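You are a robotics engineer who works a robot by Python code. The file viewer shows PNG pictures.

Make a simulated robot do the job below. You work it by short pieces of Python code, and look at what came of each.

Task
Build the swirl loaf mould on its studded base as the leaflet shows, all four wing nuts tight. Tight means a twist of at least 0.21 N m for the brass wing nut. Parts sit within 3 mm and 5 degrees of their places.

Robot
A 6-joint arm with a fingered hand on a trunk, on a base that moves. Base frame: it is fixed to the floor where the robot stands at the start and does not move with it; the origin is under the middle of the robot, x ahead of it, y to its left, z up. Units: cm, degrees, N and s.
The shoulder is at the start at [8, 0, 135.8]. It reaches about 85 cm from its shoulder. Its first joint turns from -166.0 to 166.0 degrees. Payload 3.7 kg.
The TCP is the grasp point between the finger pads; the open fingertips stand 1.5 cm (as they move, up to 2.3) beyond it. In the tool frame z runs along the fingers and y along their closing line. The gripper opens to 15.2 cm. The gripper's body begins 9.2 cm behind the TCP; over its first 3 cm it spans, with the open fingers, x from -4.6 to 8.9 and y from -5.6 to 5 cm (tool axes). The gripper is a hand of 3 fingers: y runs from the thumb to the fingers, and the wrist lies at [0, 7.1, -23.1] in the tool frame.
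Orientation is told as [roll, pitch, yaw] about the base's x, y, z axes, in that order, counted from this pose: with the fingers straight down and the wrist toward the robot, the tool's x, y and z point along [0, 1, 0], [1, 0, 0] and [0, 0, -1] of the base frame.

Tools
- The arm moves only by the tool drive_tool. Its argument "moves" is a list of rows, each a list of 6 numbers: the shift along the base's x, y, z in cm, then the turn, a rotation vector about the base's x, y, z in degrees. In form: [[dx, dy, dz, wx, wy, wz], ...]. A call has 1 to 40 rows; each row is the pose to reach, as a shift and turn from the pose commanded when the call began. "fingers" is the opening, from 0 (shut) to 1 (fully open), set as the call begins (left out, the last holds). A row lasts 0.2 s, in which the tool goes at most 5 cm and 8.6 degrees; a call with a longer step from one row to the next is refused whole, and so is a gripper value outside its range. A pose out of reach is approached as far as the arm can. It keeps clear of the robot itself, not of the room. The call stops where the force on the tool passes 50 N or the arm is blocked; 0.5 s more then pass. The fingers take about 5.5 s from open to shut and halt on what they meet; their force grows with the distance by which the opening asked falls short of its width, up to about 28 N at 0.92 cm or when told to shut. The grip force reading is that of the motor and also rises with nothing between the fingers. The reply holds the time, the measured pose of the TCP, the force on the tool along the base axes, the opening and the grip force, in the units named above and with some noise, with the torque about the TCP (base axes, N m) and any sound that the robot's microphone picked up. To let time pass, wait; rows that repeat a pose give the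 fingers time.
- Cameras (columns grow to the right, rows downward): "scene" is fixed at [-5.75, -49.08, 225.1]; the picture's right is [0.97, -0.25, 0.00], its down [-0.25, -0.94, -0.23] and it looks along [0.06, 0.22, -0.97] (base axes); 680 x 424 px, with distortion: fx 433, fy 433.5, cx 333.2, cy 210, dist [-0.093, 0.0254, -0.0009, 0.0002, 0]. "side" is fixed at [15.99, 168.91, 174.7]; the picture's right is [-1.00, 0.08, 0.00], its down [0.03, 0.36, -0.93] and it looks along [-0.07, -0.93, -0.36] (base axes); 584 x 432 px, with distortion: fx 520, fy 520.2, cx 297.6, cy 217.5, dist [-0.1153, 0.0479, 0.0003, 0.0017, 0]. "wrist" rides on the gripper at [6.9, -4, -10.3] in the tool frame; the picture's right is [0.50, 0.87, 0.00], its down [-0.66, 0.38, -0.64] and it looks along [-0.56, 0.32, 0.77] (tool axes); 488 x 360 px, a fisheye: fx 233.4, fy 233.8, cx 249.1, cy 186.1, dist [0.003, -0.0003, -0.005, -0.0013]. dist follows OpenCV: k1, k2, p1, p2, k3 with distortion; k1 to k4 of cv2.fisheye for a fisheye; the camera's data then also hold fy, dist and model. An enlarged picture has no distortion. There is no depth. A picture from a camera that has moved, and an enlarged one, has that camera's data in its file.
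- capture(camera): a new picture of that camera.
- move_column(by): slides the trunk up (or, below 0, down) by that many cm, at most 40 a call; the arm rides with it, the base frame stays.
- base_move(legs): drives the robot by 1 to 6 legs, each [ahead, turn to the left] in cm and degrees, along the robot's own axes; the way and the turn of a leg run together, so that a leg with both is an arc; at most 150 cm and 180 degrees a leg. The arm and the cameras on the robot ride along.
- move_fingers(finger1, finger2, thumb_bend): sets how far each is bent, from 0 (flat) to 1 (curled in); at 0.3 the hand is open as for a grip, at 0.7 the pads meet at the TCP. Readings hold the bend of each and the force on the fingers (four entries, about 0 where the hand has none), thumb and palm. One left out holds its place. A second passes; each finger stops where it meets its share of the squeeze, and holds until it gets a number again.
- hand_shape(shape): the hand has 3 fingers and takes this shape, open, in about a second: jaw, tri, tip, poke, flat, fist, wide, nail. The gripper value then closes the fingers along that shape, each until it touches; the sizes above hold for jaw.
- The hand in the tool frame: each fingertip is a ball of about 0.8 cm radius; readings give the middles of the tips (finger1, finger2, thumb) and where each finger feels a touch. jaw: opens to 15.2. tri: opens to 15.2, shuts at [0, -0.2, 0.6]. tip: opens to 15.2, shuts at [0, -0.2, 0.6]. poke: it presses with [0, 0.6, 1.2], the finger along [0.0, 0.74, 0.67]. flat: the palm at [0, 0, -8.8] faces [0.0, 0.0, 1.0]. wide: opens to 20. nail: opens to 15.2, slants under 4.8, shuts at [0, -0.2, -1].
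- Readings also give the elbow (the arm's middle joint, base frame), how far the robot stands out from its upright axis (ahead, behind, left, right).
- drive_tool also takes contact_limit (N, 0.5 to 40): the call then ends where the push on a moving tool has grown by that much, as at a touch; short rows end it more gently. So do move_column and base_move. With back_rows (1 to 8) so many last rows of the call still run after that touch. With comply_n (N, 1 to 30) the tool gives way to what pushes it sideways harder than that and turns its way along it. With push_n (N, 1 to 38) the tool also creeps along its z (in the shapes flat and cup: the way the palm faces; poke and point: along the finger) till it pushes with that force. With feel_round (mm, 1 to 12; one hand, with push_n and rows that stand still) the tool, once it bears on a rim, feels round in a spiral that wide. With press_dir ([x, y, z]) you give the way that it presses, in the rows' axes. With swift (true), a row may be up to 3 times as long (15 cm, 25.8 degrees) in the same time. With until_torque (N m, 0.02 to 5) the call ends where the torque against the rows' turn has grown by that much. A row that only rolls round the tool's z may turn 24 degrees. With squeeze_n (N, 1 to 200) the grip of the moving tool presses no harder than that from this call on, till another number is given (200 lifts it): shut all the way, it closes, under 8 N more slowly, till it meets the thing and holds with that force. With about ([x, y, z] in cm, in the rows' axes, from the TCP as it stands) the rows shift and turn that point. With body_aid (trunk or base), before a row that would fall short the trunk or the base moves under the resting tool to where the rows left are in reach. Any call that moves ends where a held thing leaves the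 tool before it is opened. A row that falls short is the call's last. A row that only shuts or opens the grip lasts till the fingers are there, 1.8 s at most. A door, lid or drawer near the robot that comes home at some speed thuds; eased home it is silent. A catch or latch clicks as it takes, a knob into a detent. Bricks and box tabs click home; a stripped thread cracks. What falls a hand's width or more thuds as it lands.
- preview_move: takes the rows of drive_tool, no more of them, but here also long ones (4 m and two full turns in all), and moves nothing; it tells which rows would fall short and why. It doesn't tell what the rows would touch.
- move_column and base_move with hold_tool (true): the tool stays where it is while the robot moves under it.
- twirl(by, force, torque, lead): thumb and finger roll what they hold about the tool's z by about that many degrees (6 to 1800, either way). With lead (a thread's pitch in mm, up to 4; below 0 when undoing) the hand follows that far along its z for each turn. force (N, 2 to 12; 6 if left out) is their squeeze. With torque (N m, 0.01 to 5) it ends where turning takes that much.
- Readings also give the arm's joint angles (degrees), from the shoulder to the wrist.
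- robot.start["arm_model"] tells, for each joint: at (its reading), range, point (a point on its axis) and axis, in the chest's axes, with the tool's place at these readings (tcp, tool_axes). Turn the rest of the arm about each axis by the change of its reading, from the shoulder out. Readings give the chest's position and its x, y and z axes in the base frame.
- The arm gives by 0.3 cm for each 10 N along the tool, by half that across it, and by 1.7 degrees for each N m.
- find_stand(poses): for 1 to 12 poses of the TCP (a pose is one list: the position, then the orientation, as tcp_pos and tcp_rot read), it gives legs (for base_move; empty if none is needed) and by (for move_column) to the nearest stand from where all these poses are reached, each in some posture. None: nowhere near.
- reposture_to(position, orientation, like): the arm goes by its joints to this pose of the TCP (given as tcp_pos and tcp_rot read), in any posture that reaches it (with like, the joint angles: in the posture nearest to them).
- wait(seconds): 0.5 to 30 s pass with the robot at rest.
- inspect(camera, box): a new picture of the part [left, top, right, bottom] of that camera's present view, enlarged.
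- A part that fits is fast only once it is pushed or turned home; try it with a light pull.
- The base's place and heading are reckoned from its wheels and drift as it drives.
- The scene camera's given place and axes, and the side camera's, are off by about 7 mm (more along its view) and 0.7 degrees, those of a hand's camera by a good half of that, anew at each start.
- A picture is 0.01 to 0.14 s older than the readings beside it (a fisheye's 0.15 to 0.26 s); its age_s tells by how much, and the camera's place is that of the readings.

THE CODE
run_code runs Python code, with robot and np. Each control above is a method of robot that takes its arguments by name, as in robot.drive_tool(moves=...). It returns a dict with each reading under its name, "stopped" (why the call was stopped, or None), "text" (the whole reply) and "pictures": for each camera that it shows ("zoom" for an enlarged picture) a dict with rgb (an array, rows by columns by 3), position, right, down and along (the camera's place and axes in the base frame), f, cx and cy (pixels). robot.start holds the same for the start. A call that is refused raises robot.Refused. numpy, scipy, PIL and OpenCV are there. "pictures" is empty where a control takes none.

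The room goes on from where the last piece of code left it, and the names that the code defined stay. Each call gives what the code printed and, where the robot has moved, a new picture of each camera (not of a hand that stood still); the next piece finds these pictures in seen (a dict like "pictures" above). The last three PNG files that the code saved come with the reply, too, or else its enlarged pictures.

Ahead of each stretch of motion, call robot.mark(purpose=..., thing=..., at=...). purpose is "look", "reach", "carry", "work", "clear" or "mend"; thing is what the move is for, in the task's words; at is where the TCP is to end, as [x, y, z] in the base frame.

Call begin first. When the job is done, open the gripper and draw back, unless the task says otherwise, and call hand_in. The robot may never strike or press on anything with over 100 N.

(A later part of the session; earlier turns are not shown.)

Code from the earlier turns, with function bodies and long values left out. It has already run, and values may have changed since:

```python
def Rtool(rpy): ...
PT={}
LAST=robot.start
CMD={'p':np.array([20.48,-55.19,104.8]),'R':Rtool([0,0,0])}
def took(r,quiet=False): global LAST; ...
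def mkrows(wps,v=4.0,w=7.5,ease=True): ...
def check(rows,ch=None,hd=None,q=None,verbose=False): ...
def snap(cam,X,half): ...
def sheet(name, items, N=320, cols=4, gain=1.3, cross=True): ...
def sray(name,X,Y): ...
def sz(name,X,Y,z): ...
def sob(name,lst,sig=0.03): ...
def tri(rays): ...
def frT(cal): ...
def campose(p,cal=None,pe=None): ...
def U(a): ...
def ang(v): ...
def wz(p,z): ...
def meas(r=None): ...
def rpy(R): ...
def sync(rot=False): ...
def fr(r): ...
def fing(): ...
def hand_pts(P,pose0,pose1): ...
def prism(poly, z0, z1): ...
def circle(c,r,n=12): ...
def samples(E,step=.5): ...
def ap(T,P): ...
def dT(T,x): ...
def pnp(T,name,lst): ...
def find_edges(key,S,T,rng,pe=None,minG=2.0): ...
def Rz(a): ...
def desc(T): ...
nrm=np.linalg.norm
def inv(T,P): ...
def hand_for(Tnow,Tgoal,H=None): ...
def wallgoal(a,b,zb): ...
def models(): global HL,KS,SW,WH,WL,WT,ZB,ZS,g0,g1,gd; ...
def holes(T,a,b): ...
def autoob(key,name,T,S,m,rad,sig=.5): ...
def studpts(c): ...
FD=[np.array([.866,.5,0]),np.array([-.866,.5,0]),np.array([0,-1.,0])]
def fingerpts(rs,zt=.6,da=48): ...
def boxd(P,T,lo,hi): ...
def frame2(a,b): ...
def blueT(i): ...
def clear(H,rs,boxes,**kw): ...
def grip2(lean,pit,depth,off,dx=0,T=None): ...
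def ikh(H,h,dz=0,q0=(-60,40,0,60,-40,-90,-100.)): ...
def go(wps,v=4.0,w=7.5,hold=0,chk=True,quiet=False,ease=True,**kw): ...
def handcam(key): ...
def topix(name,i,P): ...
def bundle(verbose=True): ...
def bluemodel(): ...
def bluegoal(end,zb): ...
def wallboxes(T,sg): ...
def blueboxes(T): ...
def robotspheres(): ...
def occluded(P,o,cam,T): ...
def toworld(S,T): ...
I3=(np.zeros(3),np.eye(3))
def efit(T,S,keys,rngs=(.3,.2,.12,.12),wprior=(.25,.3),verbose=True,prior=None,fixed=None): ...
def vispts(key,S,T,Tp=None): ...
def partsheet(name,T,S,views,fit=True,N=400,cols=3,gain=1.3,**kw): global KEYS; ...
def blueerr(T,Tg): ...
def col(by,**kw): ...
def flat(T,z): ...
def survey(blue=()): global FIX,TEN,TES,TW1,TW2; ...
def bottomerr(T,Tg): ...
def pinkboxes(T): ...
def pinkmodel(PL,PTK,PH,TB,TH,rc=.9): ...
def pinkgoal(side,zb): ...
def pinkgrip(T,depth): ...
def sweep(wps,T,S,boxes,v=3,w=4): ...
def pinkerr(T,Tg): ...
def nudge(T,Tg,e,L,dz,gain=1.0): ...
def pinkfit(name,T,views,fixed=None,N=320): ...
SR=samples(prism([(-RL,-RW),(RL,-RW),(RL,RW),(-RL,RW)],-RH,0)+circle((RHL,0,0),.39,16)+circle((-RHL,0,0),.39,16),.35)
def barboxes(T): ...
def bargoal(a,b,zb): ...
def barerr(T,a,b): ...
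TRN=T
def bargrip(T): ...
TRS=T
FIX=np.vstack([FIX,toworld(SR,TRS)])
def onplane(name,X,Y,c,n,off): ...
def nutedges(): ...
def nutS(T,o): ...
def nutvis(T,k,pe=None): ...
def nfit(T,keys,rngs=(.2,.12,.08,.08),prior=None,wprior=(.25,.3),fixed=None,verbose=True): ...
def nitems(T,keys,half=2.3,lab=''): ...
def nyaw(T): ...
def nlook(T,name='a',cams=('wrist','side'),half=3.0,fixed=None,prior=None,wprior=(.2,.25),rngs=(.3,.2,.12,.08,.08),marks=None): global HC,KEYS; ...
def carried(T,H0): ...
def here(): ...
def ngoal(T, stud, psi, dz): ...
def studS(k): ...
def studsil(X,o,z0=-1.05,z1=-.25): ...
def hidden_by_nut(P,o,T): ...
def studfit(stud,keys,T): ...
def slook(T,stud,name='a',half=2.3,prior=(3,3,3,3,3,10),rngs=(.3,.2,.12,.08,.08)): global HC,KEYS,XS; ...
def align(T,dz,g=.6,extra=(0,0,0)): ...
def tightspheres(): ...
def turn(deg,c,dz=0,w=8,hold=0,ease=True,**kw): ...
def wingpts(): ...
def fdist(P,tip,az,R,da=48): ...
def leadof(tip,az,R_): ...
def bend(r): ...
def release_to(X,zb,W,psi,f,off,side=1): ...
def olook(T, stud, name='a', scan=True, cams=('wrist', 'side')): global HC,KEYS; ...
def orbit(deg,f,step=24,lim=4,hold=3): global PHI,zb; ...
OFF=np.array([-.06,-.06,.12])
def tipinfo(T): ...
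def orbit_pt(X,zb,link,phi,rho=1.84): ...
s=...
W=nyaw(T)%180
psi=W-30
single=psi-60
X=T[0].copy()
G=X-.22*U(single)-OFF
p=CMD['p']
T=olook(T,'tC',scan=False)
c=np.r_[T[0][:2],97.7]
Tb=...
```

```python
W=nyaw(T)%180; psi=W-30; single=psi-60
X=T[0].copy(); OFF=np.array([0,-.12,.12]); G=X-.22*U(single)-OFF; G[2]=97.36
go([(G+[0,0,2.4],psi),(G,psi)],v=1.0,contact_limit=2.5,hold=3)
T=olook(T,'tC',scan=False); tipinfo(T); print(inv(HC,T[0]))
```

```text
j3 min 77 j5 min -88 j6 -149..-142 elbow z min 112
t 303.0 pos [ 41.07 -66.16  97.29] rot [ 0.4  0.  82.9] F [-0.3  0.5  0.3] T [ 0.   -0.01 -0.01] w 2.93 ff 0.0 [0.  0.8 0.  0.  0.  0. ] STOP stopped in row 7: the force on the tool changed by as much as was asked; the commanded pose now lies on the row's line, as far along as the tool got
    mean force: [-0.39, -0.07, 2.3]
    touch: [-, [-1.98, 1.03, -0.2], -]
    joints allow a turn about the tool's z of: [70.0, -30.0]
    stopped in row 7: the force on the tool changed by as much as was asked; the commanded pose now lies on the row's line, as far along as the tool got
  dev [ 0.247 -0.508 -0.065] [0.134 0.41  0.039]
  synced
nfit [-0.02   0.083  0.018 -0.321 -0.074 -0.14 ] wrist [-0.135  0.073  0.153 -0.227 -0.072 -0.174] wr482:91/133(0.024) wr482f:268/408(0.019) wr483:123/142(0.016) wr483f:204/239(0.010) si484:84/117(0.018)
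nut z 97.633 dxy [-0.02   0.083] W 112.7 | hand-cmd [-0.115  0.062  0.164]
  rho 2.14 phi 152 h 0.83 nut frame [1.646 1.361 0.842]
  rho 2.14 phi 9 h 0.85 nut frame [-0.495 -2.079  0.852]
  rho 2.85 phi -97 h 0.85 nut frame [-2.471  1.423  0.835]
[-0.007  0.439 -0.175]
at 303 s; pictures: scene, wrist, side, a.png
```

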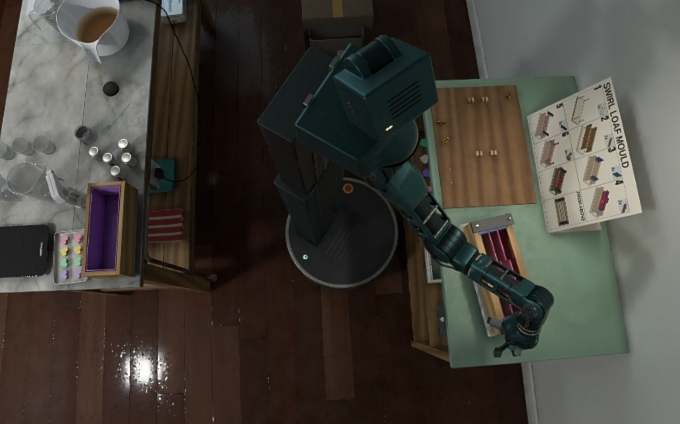

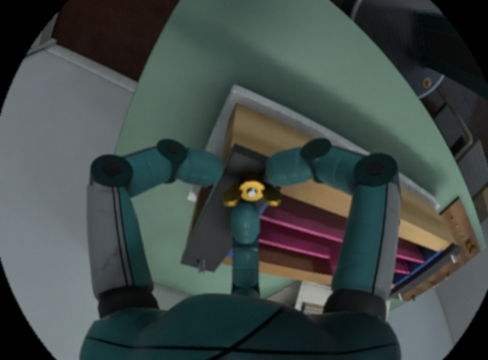

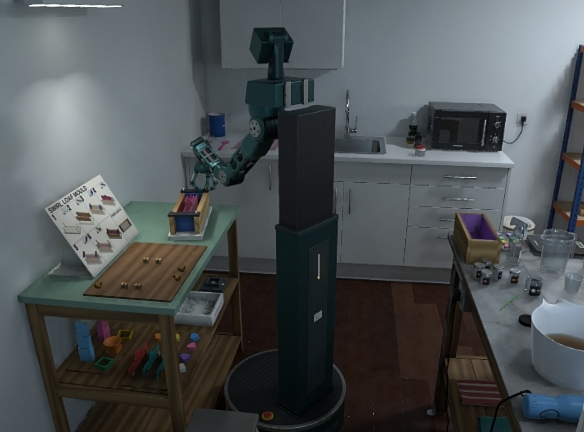

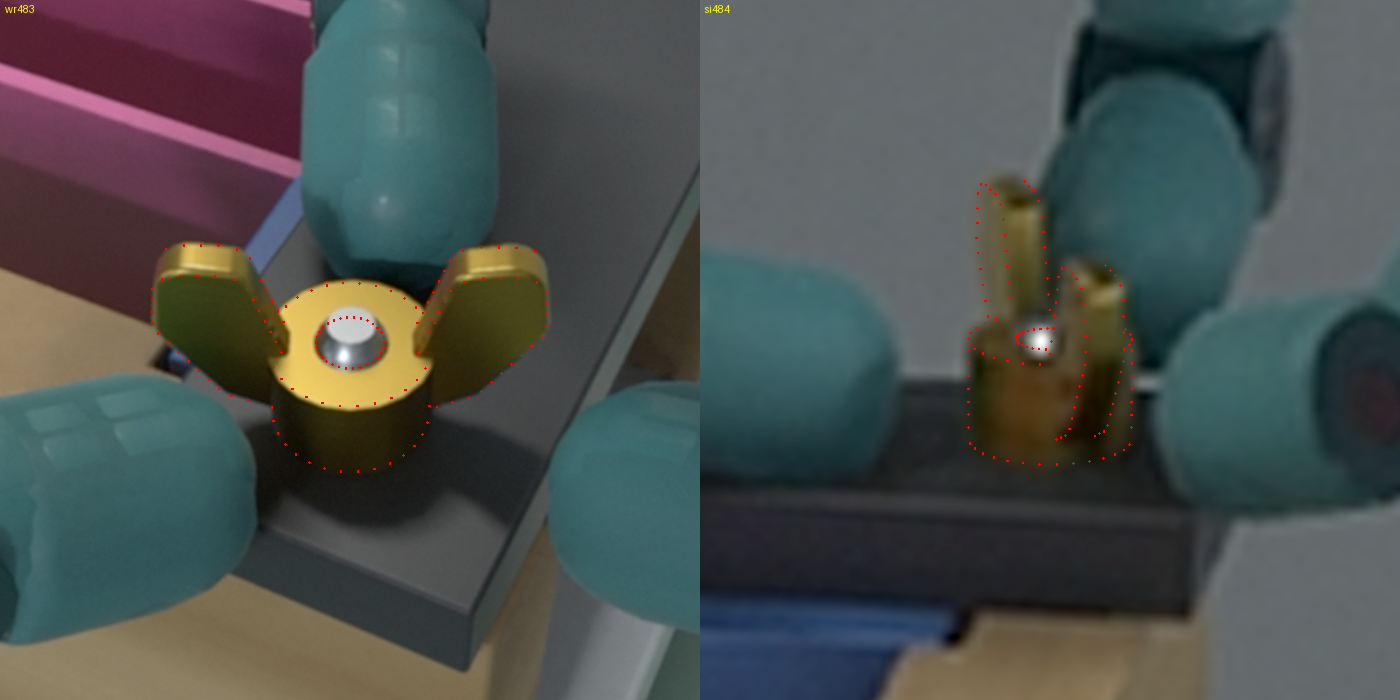

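```python
d=HC[1]@np.r_[(inv(HC,T[0])-.22*FD[1])[:2],0]; d[2]=.08
go([(CMD['p']+d,None)],hold=6,fingers=0,squeeze_n=20); fing()
T=olook(T,'tC',scan=False); tipinfo(T); print(inv(HC,T[0]))
```

```text
j3 min 76 j5 min -84 j6 -141..-141 elbow z min 113
t 304.9 pos [ 40.89 -65.62  97.3 ] rot [ 0.3 -0.2 82.8] F [-0.5  1.9 -0.1] T [ 0.06 -0.03  0.01] w 1.01 ff 17.0 [11.5 13.4  0.   0.1  9.8  0.1]  
    mean force: [-0.75, 0.84, 0.14]
    touch: [[0.56, 0.49, -0.9], [-0.74, 0.52, -0.73], [-0.14, -0.73, -1.1]]
    joints allow a turn about the tool's z of: [80.0, -30.0]
  dev [-0.048  0.097 -0.047] [ 0.232  0.301 -0.015]
  r [1.164 1.464 1.25 ] z [-0.98 -1.06 -1.11] [0.74, 0.72, 0.6]
nfit [-0.017  0.081 -0.004 -0.237  0.27  -0.276] wrist [-0.037  0.03   0.132 -0.18  -0.034 -0.066] wr485:57/81(0.021) wr485f:263/347(0.017) wr486:79/93(0.014) wr486f:183/197(0.009) si487:58/83(0.020)
nut z 97.629 dxy [-0.017  0.081] W 112.4 | hand-cmd [-0.126  0.113  0.143]
  rho 1.32 phi 151 h 0.87 nut frame [1.039 0.824 0.872]
  rho 1.26 phi 24 h 0.94 nut frame [ 0.034 -1.251  0.948]
  rho 1.33 phi -106 h 1.00 nut frame [-1.034  0.839  0.993]
[-0.211  0.059 -0.112]
at 305 s; pictures: scene, wrist, side, a.png
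```

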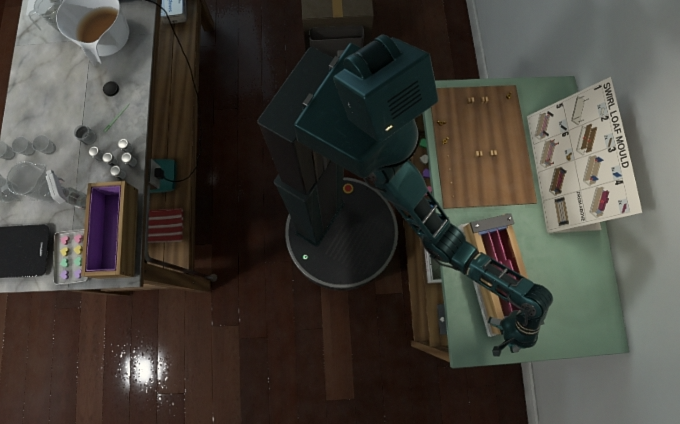

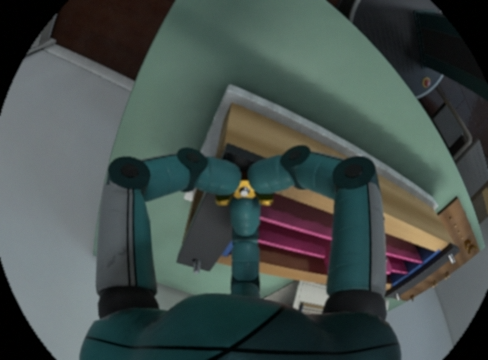

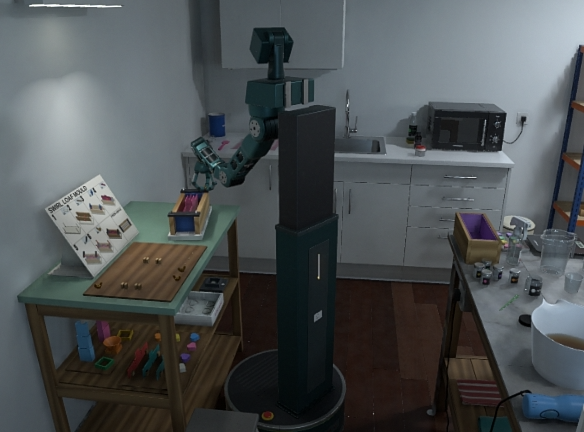

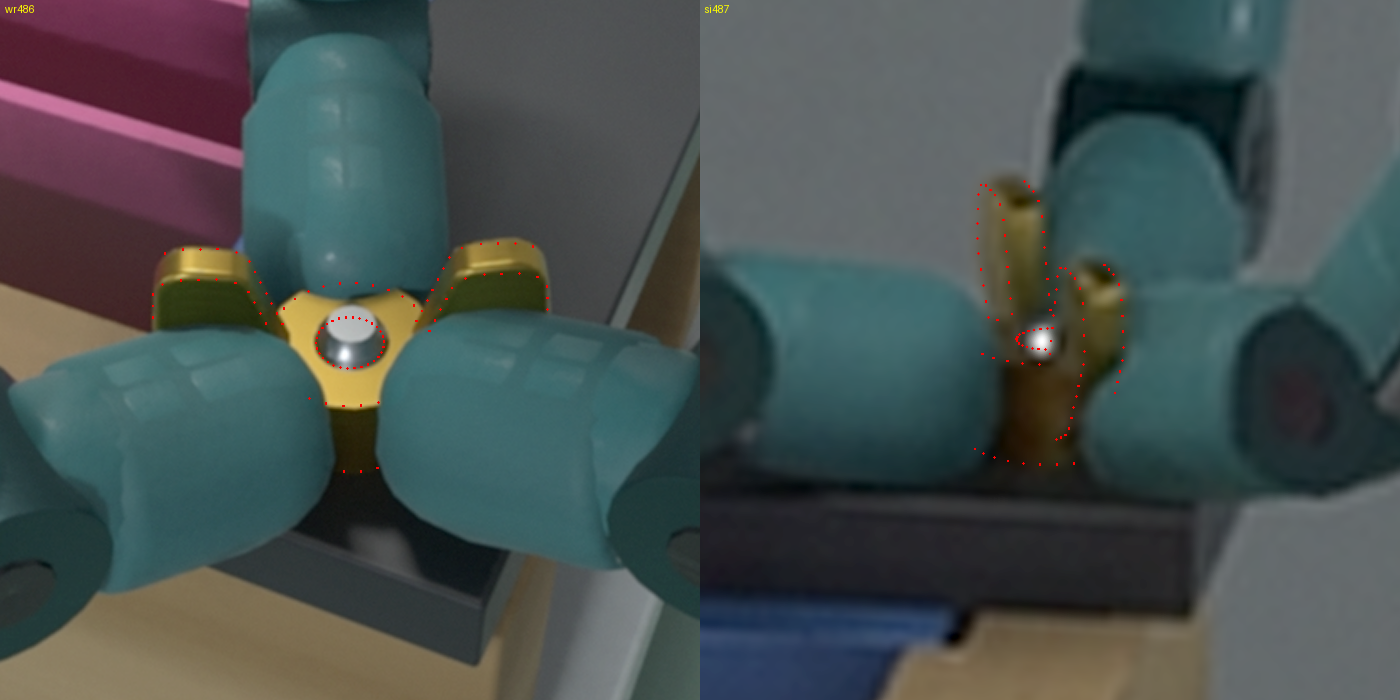

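```python
def twist():
    d=-(meas()[1]@NIH)/100; F=np.array(LAST.get('mean force') or LAST['force']); return LAST['wrist_torque'][2]+d[0]*F[1]-d[1]*F[0]
NIH=inv(HC,T[0]); cax=ap(here(),NIH); y0=rpy(meas()[1])[2]
turn(-64,cax,w=3,ease=False,hold=3,until_torque=.16,contact_limit=10); fing(); print('twist',twist())
T=olook((T[0],Rz(rpy(meas()[1])[2]-y0)@T[1]),'tC',scan=False); tipinfo(T); print(inv(HC,T[0]))
```

```text
j3 min 42 j5 min -108 j6 -139..-80 elbow z min 113
t 310.4 pos [ 40.98 -65.43  97.25] rot [ 0.4  0.1 19.1] F [0.1 1.  0.6] T [-0.04 -0.06  0.04] w 1.01 ff 14.2 [12.6 15.1  0.   0.1 11.2  0.1]  
    mean force: [0.33, 0.77, 0.1]
    touch: [[0.49, 0.43, -0.88], [-0.78, 0.42, -0.56], [-0.12, -0.66, -1.03]]
    joints allow a turn about the tool's z of: [10.0, -90.0]
  dev [-0.019  0.079 -0.072] [0.347 0.21  0.276]
  r [1.164 1.464 1.25 ] z [-0.98 -1.06 -1.11] [0.74, 0.72, 0.6]
twist 0.03843790240655348
nfit [-0.021  0.013 -0.004 -0.084 -0.214  0.542] wrist [-0.054 -0.012  0.122 -0.017 -0.239  0.016] wr488:49/78(0.018) wr488f:166/213(0.013) wr489:84/91(0.010) wr489f:66/75(0.009) si490:20/30(0.016)
nut z 97.625 dxy [-0.021  0.013] W 49.3 | hand-cmd [-0.125  0.053  0.105]
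  rho 1.33 phi 87 h 0.84 nut frame [1.056 0.808 0.844]
  rho 1.26 phi -39 h 0.91 nut frame [ 0.033 -1.258  0.904]
  rho 1.32 phi -170 h 0.96 nut frame [-1.016  0.84   0.968]
[-0.216  0.052 -0.146]
at 310 s; pictures: scene, wrist, side, a.png
```

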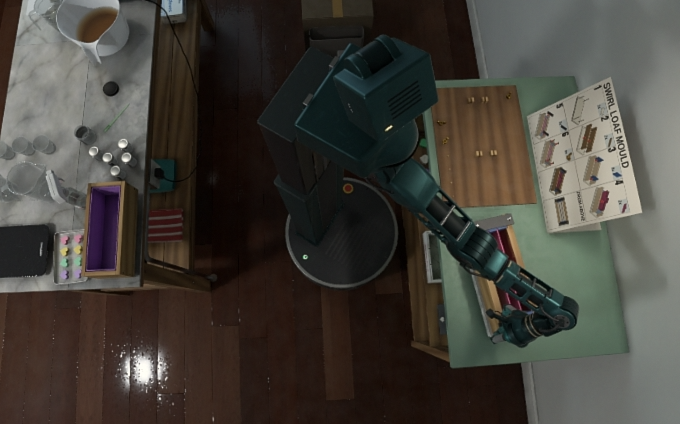

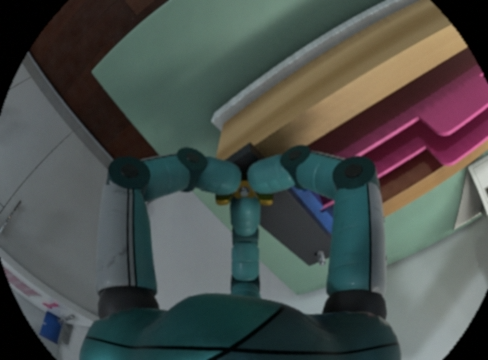

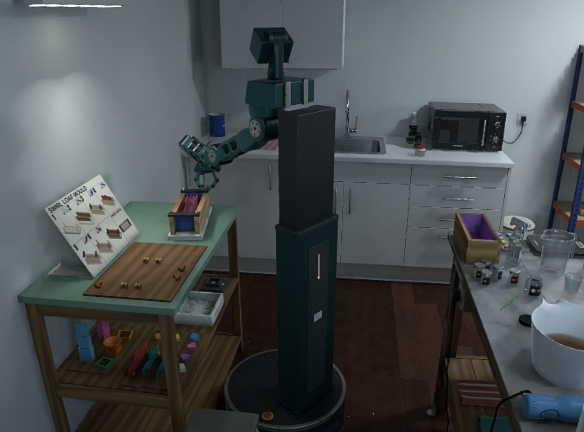

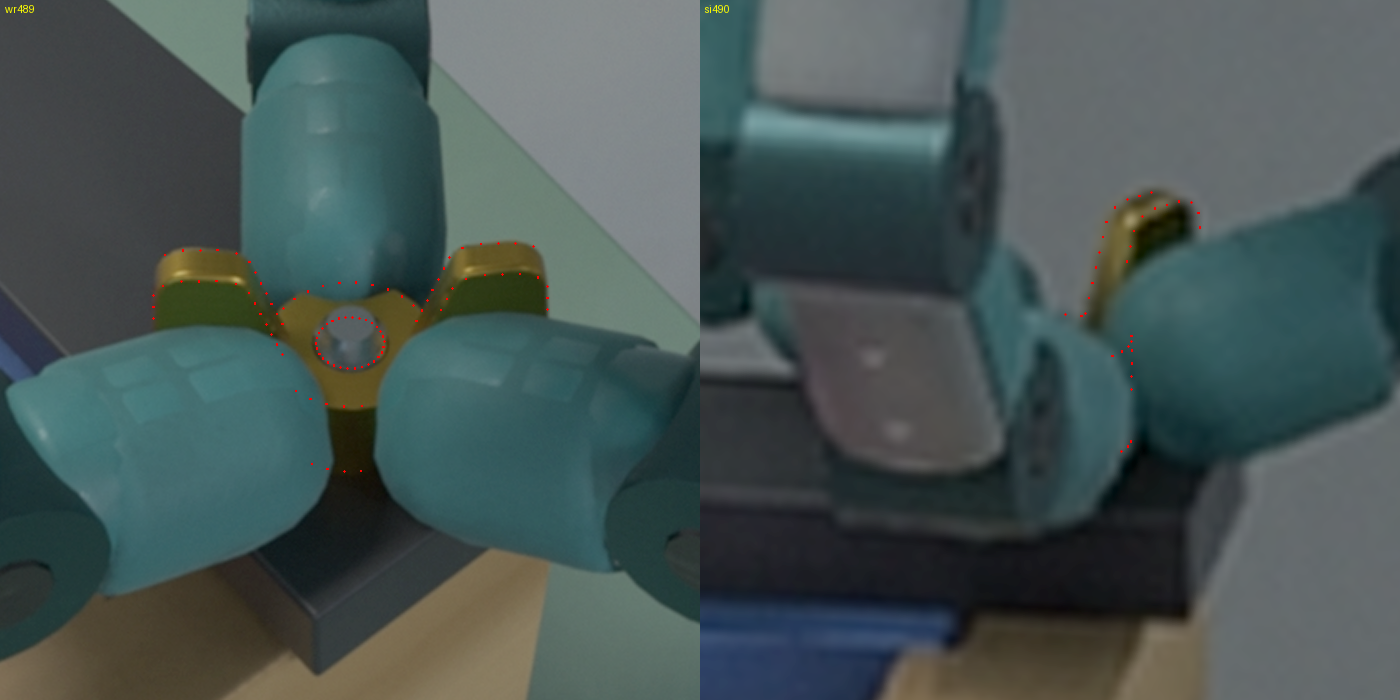

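```python
def phase(W,psi):
    # which finger faces the body squarely
    e=[abs((psi+a-W-90+90)%180-90) for a in(60,-60,180)]; return int(np.argmin(e))
def regrip(T,psimax,dz=0):
    global NIH,cax
    W=nyaw(T); psi=psimax-(psimax-(W-30))%60; f=phase(W,psi); c=ap(here(),inv(HC,T[0])); R=Rtool([0,0,psi])
    G=c-R@(.22*FD[f]); G[2]=CMD['p'][2]+dz; mid=(G+CMD['p'])/2+[0,0,.12]
    rows=mkrows([(mid,(psi+rpy(CMD['R'])[2])/2),(G,R)],w=7.8); assert check(rows)
    r=took(robot.drive_tool(moves=np.vstack([np.zeros(6),rows]).round(4).tolist(),fingers=fr(2.85))); CMD['p']=G; CMD['R']=R; assert not r['stopped']
    NIH=.22*FD[f]; cax=c; return psi
def stroke(deg,tq,w=3,sq=20,shut=True):
    p0,R0=here(); n=int(np.ceil(abs(deg)/w)); A=np.arange(1,n+1)*deg/n
    rows=np.array([np.r_[cax+Rz(a)@(p0-cax)-p0,0,0,a] for a in A]); assert check(rows)
    kw=dict(fingers=0,squeeze_n=sq) if shut else {}
    if tq: kw['until_torque']=tq
    r=took(robot.drive_tool(moves=np.vstack([np.zeros((2*shut,6)),rows,[rows[-1]]*2]).round(4).tolist(),**kw))
    a=deg if not r['stopped'] else (rpy(meas()[1])[2]-rpy(R0)[2]+180)%360-180
    CMD['p']=cax+Rz(a)@(p0-cax); CMD['R']=Rz(a)@R0; fing(); print('  turned %.1f twist %.3f'%(a,twist()),'dev',meas()[0]-CMD['p']); return a
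psi=regrip(T,108,dz=.06); a=stroke(14-psi,.16)
T=olook((T[0],Rz(a)@T[1]),'tC',scan=False); tipinfo(T); print(inv(HC,T[0]))
```

```text
j3 min 45 j5 min -107 j6 -138..-84 elbow z min 113
t 314.0 pos [ 41.34 -65.69  97.54] rot [ 0.3 -0.1 79.6] F [-0.5 -0.5 -0.3] T [-0.01  0.03 -0.01] w 3.92 ff 0.0 [0.  0.  0.  0.  0.1 0.1]  
    joints allow a turn about the tool's z of: [70.0, -30.0]
  j3 min 34 j5 min -108 j6 -135..-74 elbow z min 113
t 321.1 pos [ 41.02 -65.87  97.4 ] rot [ 0.3 -0.2 14. ] F [-0.4  0.8 -0.5] T [-0.02 -0.01  0.01] w 0.92 ff 14.1 [13.  12.7  0.   0.1 10.8  0. ]  
    mean force: [0.1, 0.4, 0.66]
    touch: [[0.91, 0.43, -0.66], [-0.33, 0.24, -0.64], [0.14, -0.63, -0.89]]
    joints allow a turn about the tool's z of: [0.0, -100.0]
  r [1.718 1.093 1.122] z [-1.01 -0.98 -1.05] [0.72, 0.74, 0.61]
  turned -65.3 twist 0.010 dev [-0.008 -0.011  0.03 ]
nfit [-0.066 -0.123 -0.017  0.512 -0.554 -4.846] wrist [-0.143 -0.134  0.106 -0.162 -0.128  0.039] wr491:56/87(0.020) wr491f:170/221(0.016) wr492:79/110(0.016) wr492f:69/99(0.015) si493:33/57(0.023)
nut z 97.608 dxy [-0.066 -0.123] W 159.2 | hand-cmd [-0.022 -0.062  0.135]
  rho 1.56 phi 68 h 0.98 nut frame [0.042 1.575 0.962]
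  rho 1.29 phi -50 h 0.94 nut frame [ 1.138 -0.611  0.943]
  rho 1.10 phi -158 h 1.01 nut frame [-0.801 -0.731  1.022]
[ 0.205 -0.037 -0.037]
at 321 s; pictures: scene, wrist, side, a.png
```

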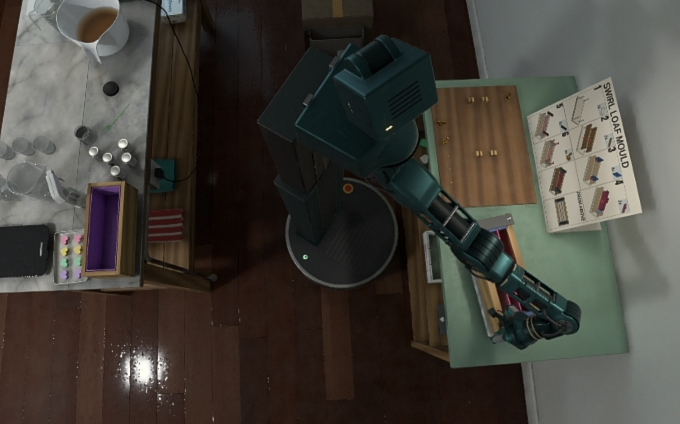

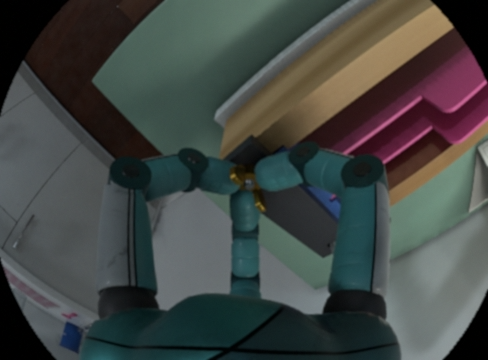

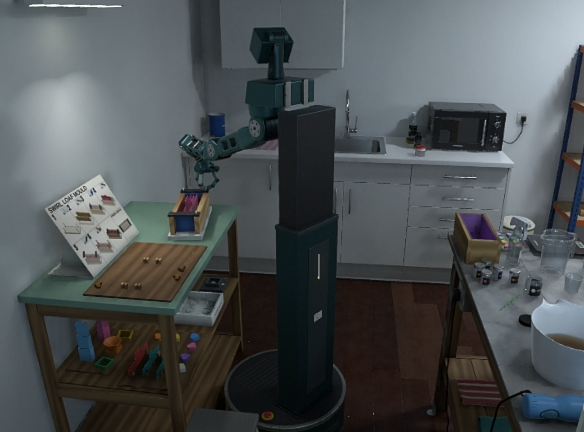

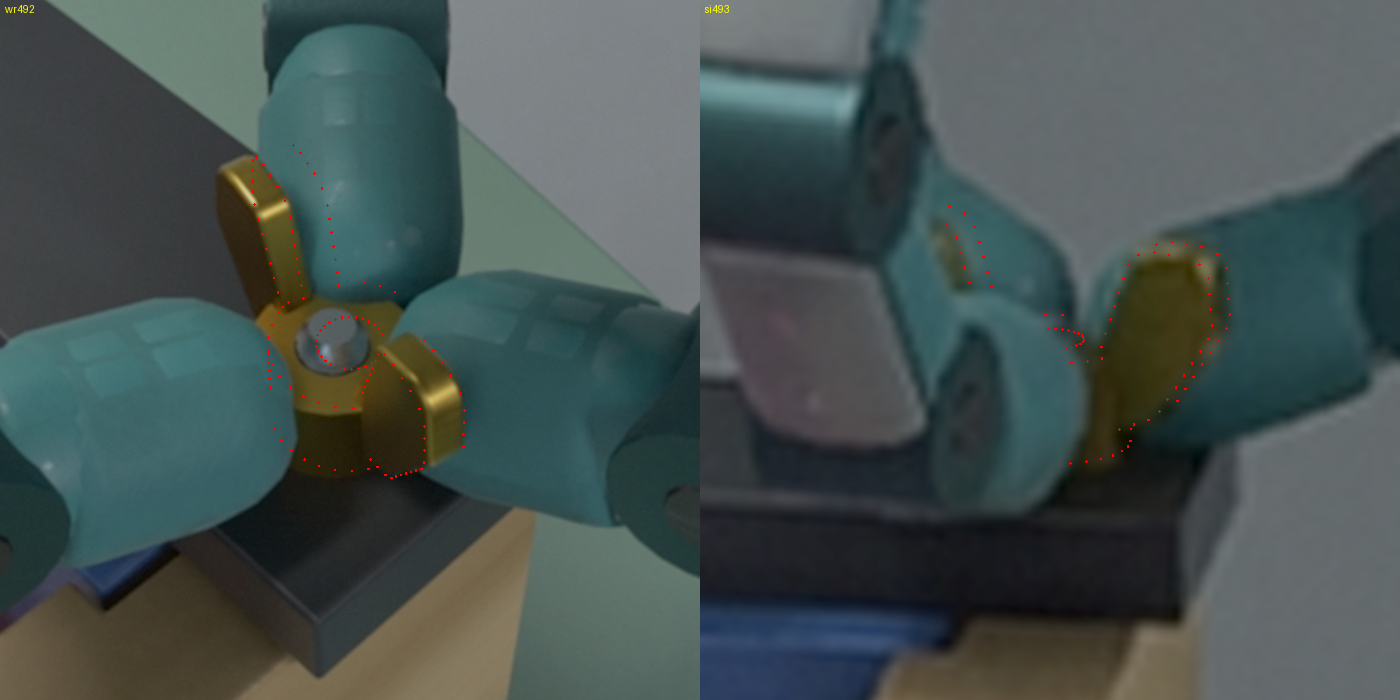

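```python
def olook(T,stud,name='a',scan=True,cams=('wrist','side'),free=.05):
    global KEYS,HC
    c=np.r_[PT[stud][:2],T[0][2]+.6]; kw=snap('wrist',c,8); KEYS=ks=[snap(k,c,3.0) for k in cams]; T0=(np.r_[PT[stud][:2],T[0][2]],Rz(nyaw(T)))
    sc=[]
    for w in (range(0,180,12) if scan else [nyaw(T)]):
        for d in ([(0,0,0)] if scan else [(0,0,0),(.2,0,0),(-.2,0,0),(0,.2,0),(0,-.2,0)]):
            T1=nfit((T0[0]+d,Rz(w)),ks[:1],rngs=(.25,.12,.08),prior=[1,1,.05,.3,.3,15],wprior=(.01,.01),verbose=False); sc.append((nfit.score,nyaw(T1),T1))
    sc.sort(key=lambda a:-a[0]); T1=sc[0][2]; print([(int(a[0]),round(a[1])) for a in sc[:4]])
    T=nfit(T1,[kw]+ks,rngs=(.2,.15,.1,.07),prior=[.5,.5,.5,.3,.3,15],wprior=(.3,.3),fixed=FIX)
    it=nitems(T,ks,2.7); it=[a[:4]+(np.vstack([a[4],vispts(a[1],FIX,I3,T)]),) for a in it]
    sheet(name,it,N=700 if len(ks)<3 else 520,cols=3,cross=False); HC=handcam(ks[0])
    print('nut z %.3f'%T[0][2],'dxy',(T[0]-PT[stud])[:2],'W %.1f'%(nyaw(T)%180),'| hand-cmd',HC[0]-CMD['p'],'in hand',inv(HC,T[0])); return T
FIX=np.vstack([FIX[:-len(SR)],toworld(SR,(Tb[0]*.5+TRS[0]*.5-[0,0,.02],Rz(-2.4)))])
T=olook(T,'tC',scan=False); tipinfo(T)
sheet('c',[('',k,PT['tC']-[0,0,.4],1.1) for k in('wr399','wr461','wr483',KEYS[0])]+[('','wr400',PT['tD']-[0,0,.4],1.1),('','side',PT['tD']-[0,0,.4],1.1)],N=500,cols=3,gain=1.6)
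```

```text
[(88, -14), (71, -21), (68, -21), (65, -21)]
nfit [-0.098  0.088  0.074 -0.19   0.028  0.014] wrist [-0.13   0.071  0.076  0.13  -0.154  0.024] wr494:59/92(0.023) wr494f:173/211(0.014) wr495:89/111(0.011) wr495f:38/58(0.015) si496:44/64(0.023)
nut z 97.688 dxy [-0.054  0.333] W 166.0 | hand-cmd [-0.004  0.198  0.076] in hand [ 0.397  0.005 -0.174]
  rho 1.38 phi 65 h 0.85 nut frame [0.272 1.352 0.854]
  rho 1.45 phi -55 h 0.80 nut frame [ 1.102 -0.947  0.799]
  rho 1.18 phi -149 h 0.87 nut frame [-0.838 -0.838  0.862]
at 321 s; pictures: a.png, c.png
```

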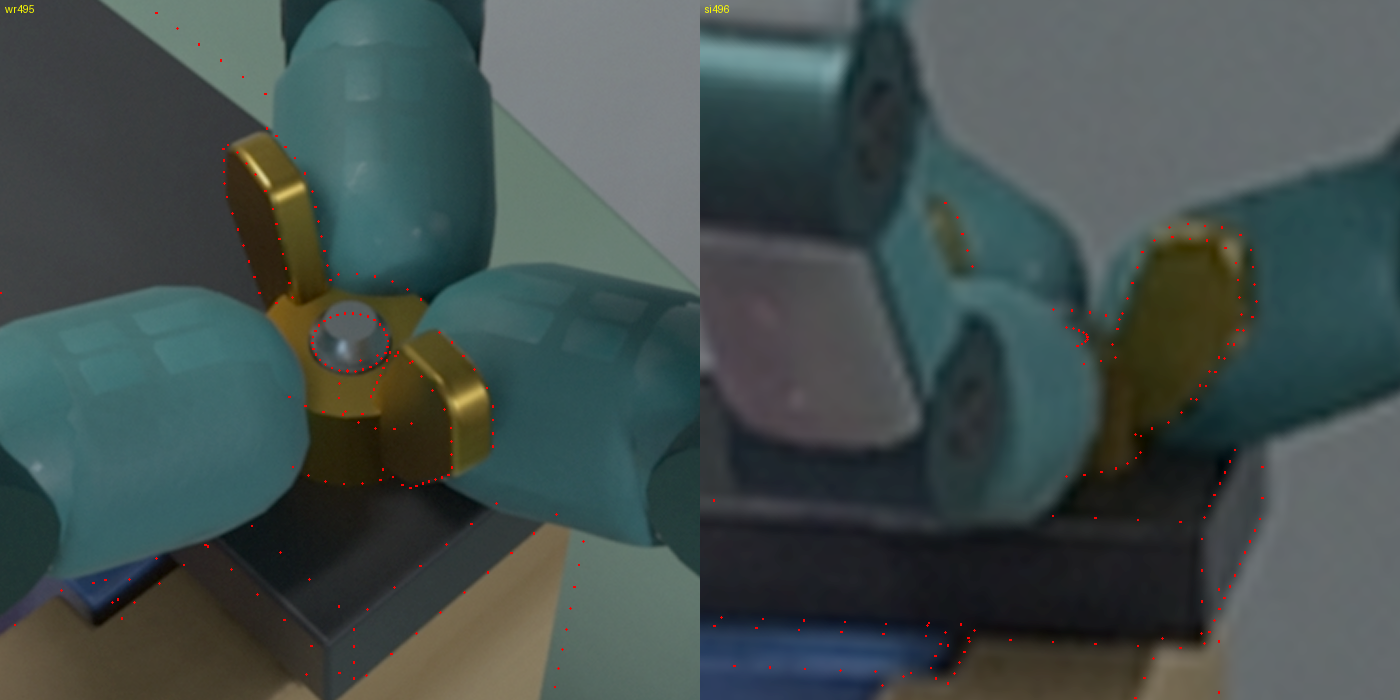

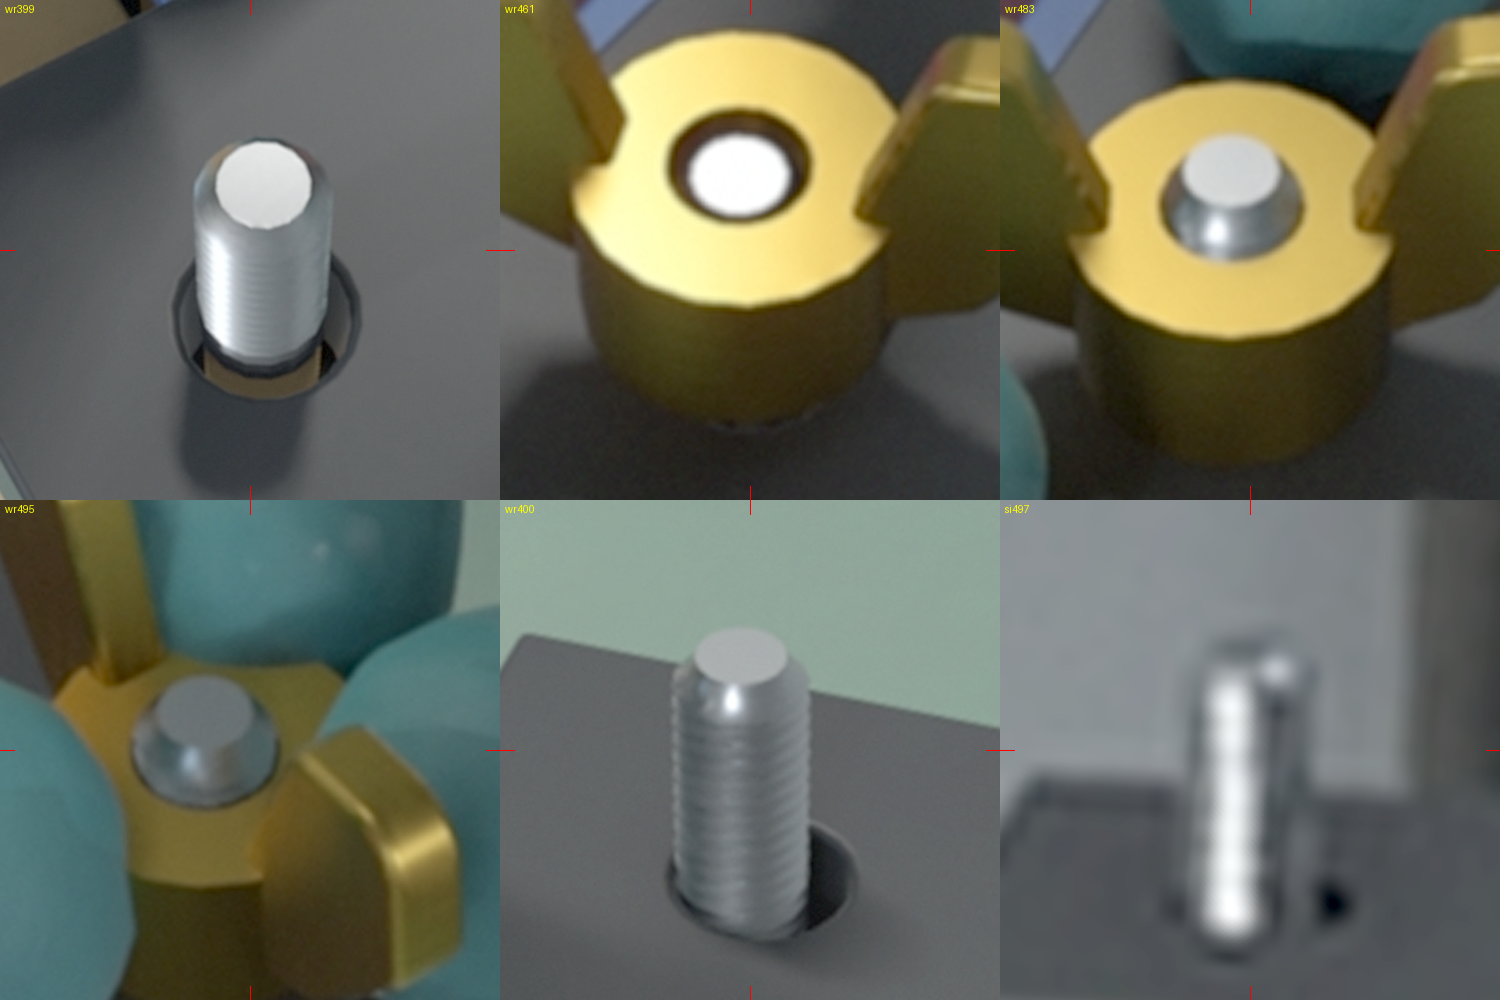

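```python
def cycle(stud,psimax,psimin,tq,w=4,dz=0):
    global T
    psi=regrip(T,psimax,dz=dz); a=stroke(psimin-psi,tq,w=w)
    T=olook((T[0],Rz(a)@T[1]),stud,scan=False); return LAST['stopped']
s=cycle('tC',108,14,.16,w=4.5)
if not s and twist()<.09: s=cycle('tC',108,14,.16,w=3)
```

```text
j3 min 39 j5 min -107 j6 -135..-78 elbow z min 113
t 324.8 pos [ 41.01 -65.18  97.44] rot [ 0.5  0.  76. ] F [-0.4 -0.2 -0.4] T [ 0.03 -0.02 -0.03] w 4.03 ff 0.0 [0.  0.  0.  0.1 0.  0. ]  
    joints allow a turn about the tool's z of: [70.0, -30.0]
  j3 min 37 j5 min -109 j6 -131..-74 elbow z min 113
t 330.5 pos [ 41.46 -65.39  97.5 ] rot [ 0.3 -0.4 14.1] F [4.3 1.3 0.8] T [0.01 0.   0.02] w 1.01 ff 20.0 [14.4 18.1  0.1  0.1 15.6  0.1]  
    mean force: [4.52, 1.24, -0.2]
    touch: [[0.45, 0.05, -0.48], [-0.56, 0.19, -0.46], [-0.15, -1.16, -0.66]]
    joints allow a turn about the tool's z of: [10.0, -100.0]
  r [1.042 1.238 1.66 ] z [-1.18 -0.92 -1.1 ] [0.74, 0.74, 0.58]
  turned -62.0 twist 0.020 dev [0.237 0.174 0.045]
[(84, -69), (67, -77), (58, -74), (55, -76)]
nfit [-0.024 -0.213 -0.082 -0.147 -0.042 -0.271] wrist [-0.174 -0.055  0.126 -0.149 -0.229 -0.01 ] wr498:58/87(0.018) wr498f:208/264(0.016) wr499:91/104(0.011) wr499f:70/78(0.009) si500:34/60(0.026)
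nut z 97.557 dxy [-0.014  0.033] W 110.5 | hand-cmd [0.186 0.086 0.148] in hand [-0.146 -0.413  0.023]
  j3 min 41 j5 min -108 j6 -140..-79 elbow z min 113
t 334.1 pos [ 40.58 -65.8   97.54] rot [ 0.6 -0.2 80.8] F [-0.2 -0.3  0.5] T [ 0.01  0.   -0.03] w 4.1 ff 0.0 [0. 0. 0. 0. 0. 0.]  
    joints allow a turn about the tool's z of: [70.0, -30.0]
  j3 min 38 j5 min -109 j6 -137..-75 elbow z min 113
t 341.8 pos [ 40.56 -65.09  97.44] rot [ 0.9 -0.1 14.2] F [-2.1  8.   1.2] T [ 0.1  -0.01  0.03] w 0.66 ff 20.4 [19.8 15.3  0.   0.1 12.6  0. ]  
    mean force: [-2.81, 7.43, 1.19]
    touch: [[0.03, 0.46, -0.28], [-1.22, 0.67, -0.56], [-0.41, -0.2, -0.43]]
    joints allow a turn about the tool's z of: [10.0, -100.0]
  r [0.96  1.888 0.87 ] z [-0.98 -0.97 -1.01] [0.74, 0.7, 0.9]
  turned -66.5 twist 0.023 dev [-0.122  0.435 -0.004]
[(73, -136), (73, -136), (68, -128), (62, -133)]
nfit [ 0.052 -0.117  0.075 -0.169 -0.248 -0.354] wrist [-0.034 -0.06   0.154  0.054 -0.202 -0.038] wr501:51/79(0.023) wr501f:203/229(0.015) wr502:85/96(0.010) wr502f:52/57(0.005) si503:16/20(0.016)
nut z 97.544 dxy [-0.    -0.023] W 43.7 | hand-cmd [-0.105  0.387  0.154] in hand [-0.614  0.317  0.036]
at 342 s; pictures: scene, wrist, side, a.png
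```

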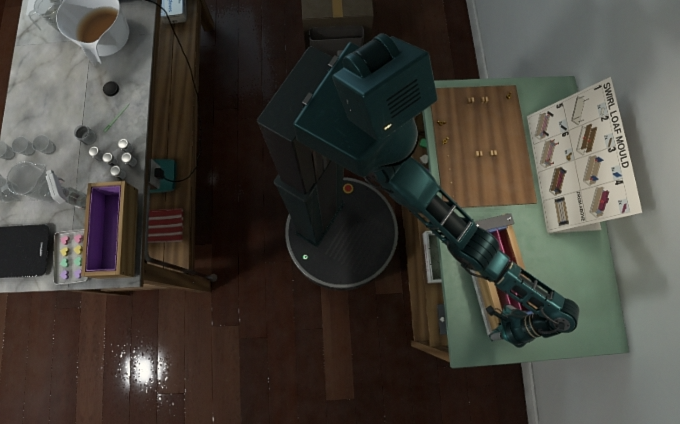

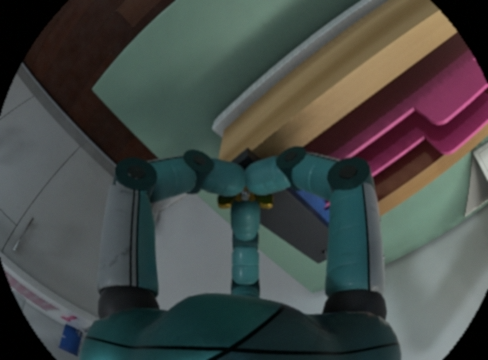

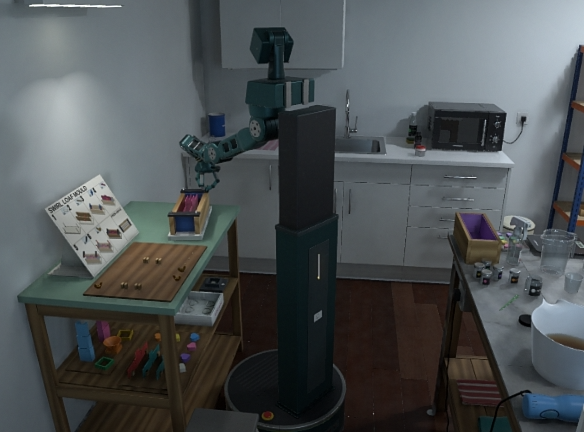

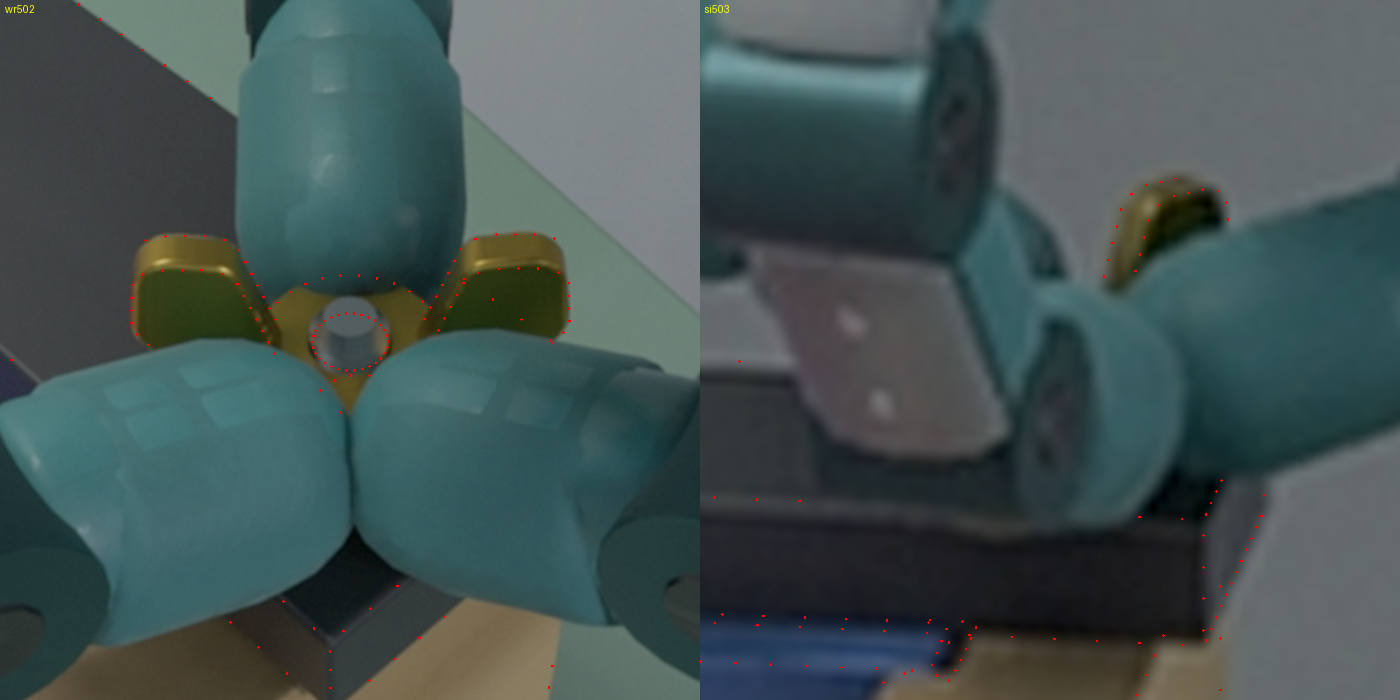

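```python
def regrip(T,psimax,c,z,e=.2):
    global NIH,cax
    W=nyaw(T); psi=psimax-(psimax-(W-30))%60; f=phase(W,psi); R=Rtool([0,0,psi])
    G=c-R@(e*FD[f]); G[2]=z; mid=(G+CMD['p'])/2; mid[2]=max(z,CMD['p'][2])+.05
    rows=mkrows([(mid,(psi+rpy(CMD['R'])[2])/2),(G,R)],w=7.8); assert check(rows)
    r=took(robot.drive_tool(moves=np.vstack([np.zeros(6),rows,rows[-1]]).round(4).tolist(),fingers=fr(2.85))); CMD['p']=G; CMD['R']=R; assert not r['stopped']
    NIH=e*FD[f]; cax=c.copy(); print('  single finger',f,'want in hand',NIH,'dev',meas()[0]-G); return psi
CS=np.array([41.15,-65.72,97.5])
psi=regrip(T,108,CS,97.32); T=olook(T,'tC',name='b',scan=False); print(inv(HC,T[0])-NIH)
if nrm((inv(HC,T[0])-NIH)[:2])<.2:
    a=stroke(14-psi,.16,sq=14); T=olook((T[0],Rz(a)@T[1]),'tC',scan=False)
```

```text
j3 min 41 j5 min -108 j6 -132..-80 elbow z min 113
t 346.4 pos [ 41.3  -65.9   97.69] rot [-0.1  0.1 73.7] F [-0.3 -1.8  5.2] T [ 0.06 -0.12 -0.04] w 4.35 ff 0.1 [0.1 5.2 0.  0.  0.1 0.1]  
    touch: [-, [-2.51, 1.54, 0.14], -]
    joints allow a turn about the tool's z of: [60.0, -40.0]
  single finger 0 want in hand [0.173 0.1   0.   ] dev [ 0.054 -0.029  0.313]
[(108, -135), (107, -135), (107, -135), (106, -135)]
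nfit [ 0.014  0.01  -0.108 -0.361  0.378  0.373] wrist [-0.052 -0.025 -0.101  0.209 -0.102 -0.069] wr504:74/112(0.017) wr504f:127/239(0.028) wr505:94/124(0.015) wr505f:90/148(0.024) si506:51/70(0.015)
nut z 97.451 dxy [-0.048 -0.009] W 45.4 | hand-cmd [-0.069 -0.035  0.297] in hand [0.235 0.135 0.166]
[0.062 0.035 0.166]
  j3 min 34 j5 min -108 j6 -129..-73 elbow z min 114
t 353.7 pos [ 40.95 -65.92  97.38] rot [ 0.6 -0.2 14.1] F [-1.5 -1.8 -0.8] T [ 0.02 -0.01  0.05] w 0.95 ff 14.2 [11.9  9.7  0.   0.1 14.3  0. ]  
    mean force: [-1.44, -2.2, 0.18]
    touch: [[0.82, 0.46, -0.87], [-0.4, 0.36, -0.72], [0.14, -0.55, -1.03]]
    joints allow a turn about the tool's z of: [0.0, -100.0]
  r [1.578 1.177 1.121] z [-1.08 -1.15 -1.  ] [0.72, 0.74, 0.61]
  turned -59.7 twist 0.048 dev [-0.167 -0.048  0.023]
[(90, 169), (87, 169), (79, 164), (73, 167)]
nfit [-0.104 -0.015 -0.029 -0.21   0.118 -0.037] wrist [-0.139  0.089  0.099 -0.06   0.039 -0.216] wr507:70/96(0.014) wr507f:164/214(0.018) wr508:90/104(0.014) wr508f:41/53(0.019) si509:24/35(0.019)
nut z 97.426 dxy [0.016 0.054] W 168.6 | hand-cmd [-0.158  0.114  0.124] in hand [0.114 0.192 0.02 ]
at 354 s; pictures: scene, wrist, side, b.png, a.png
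```

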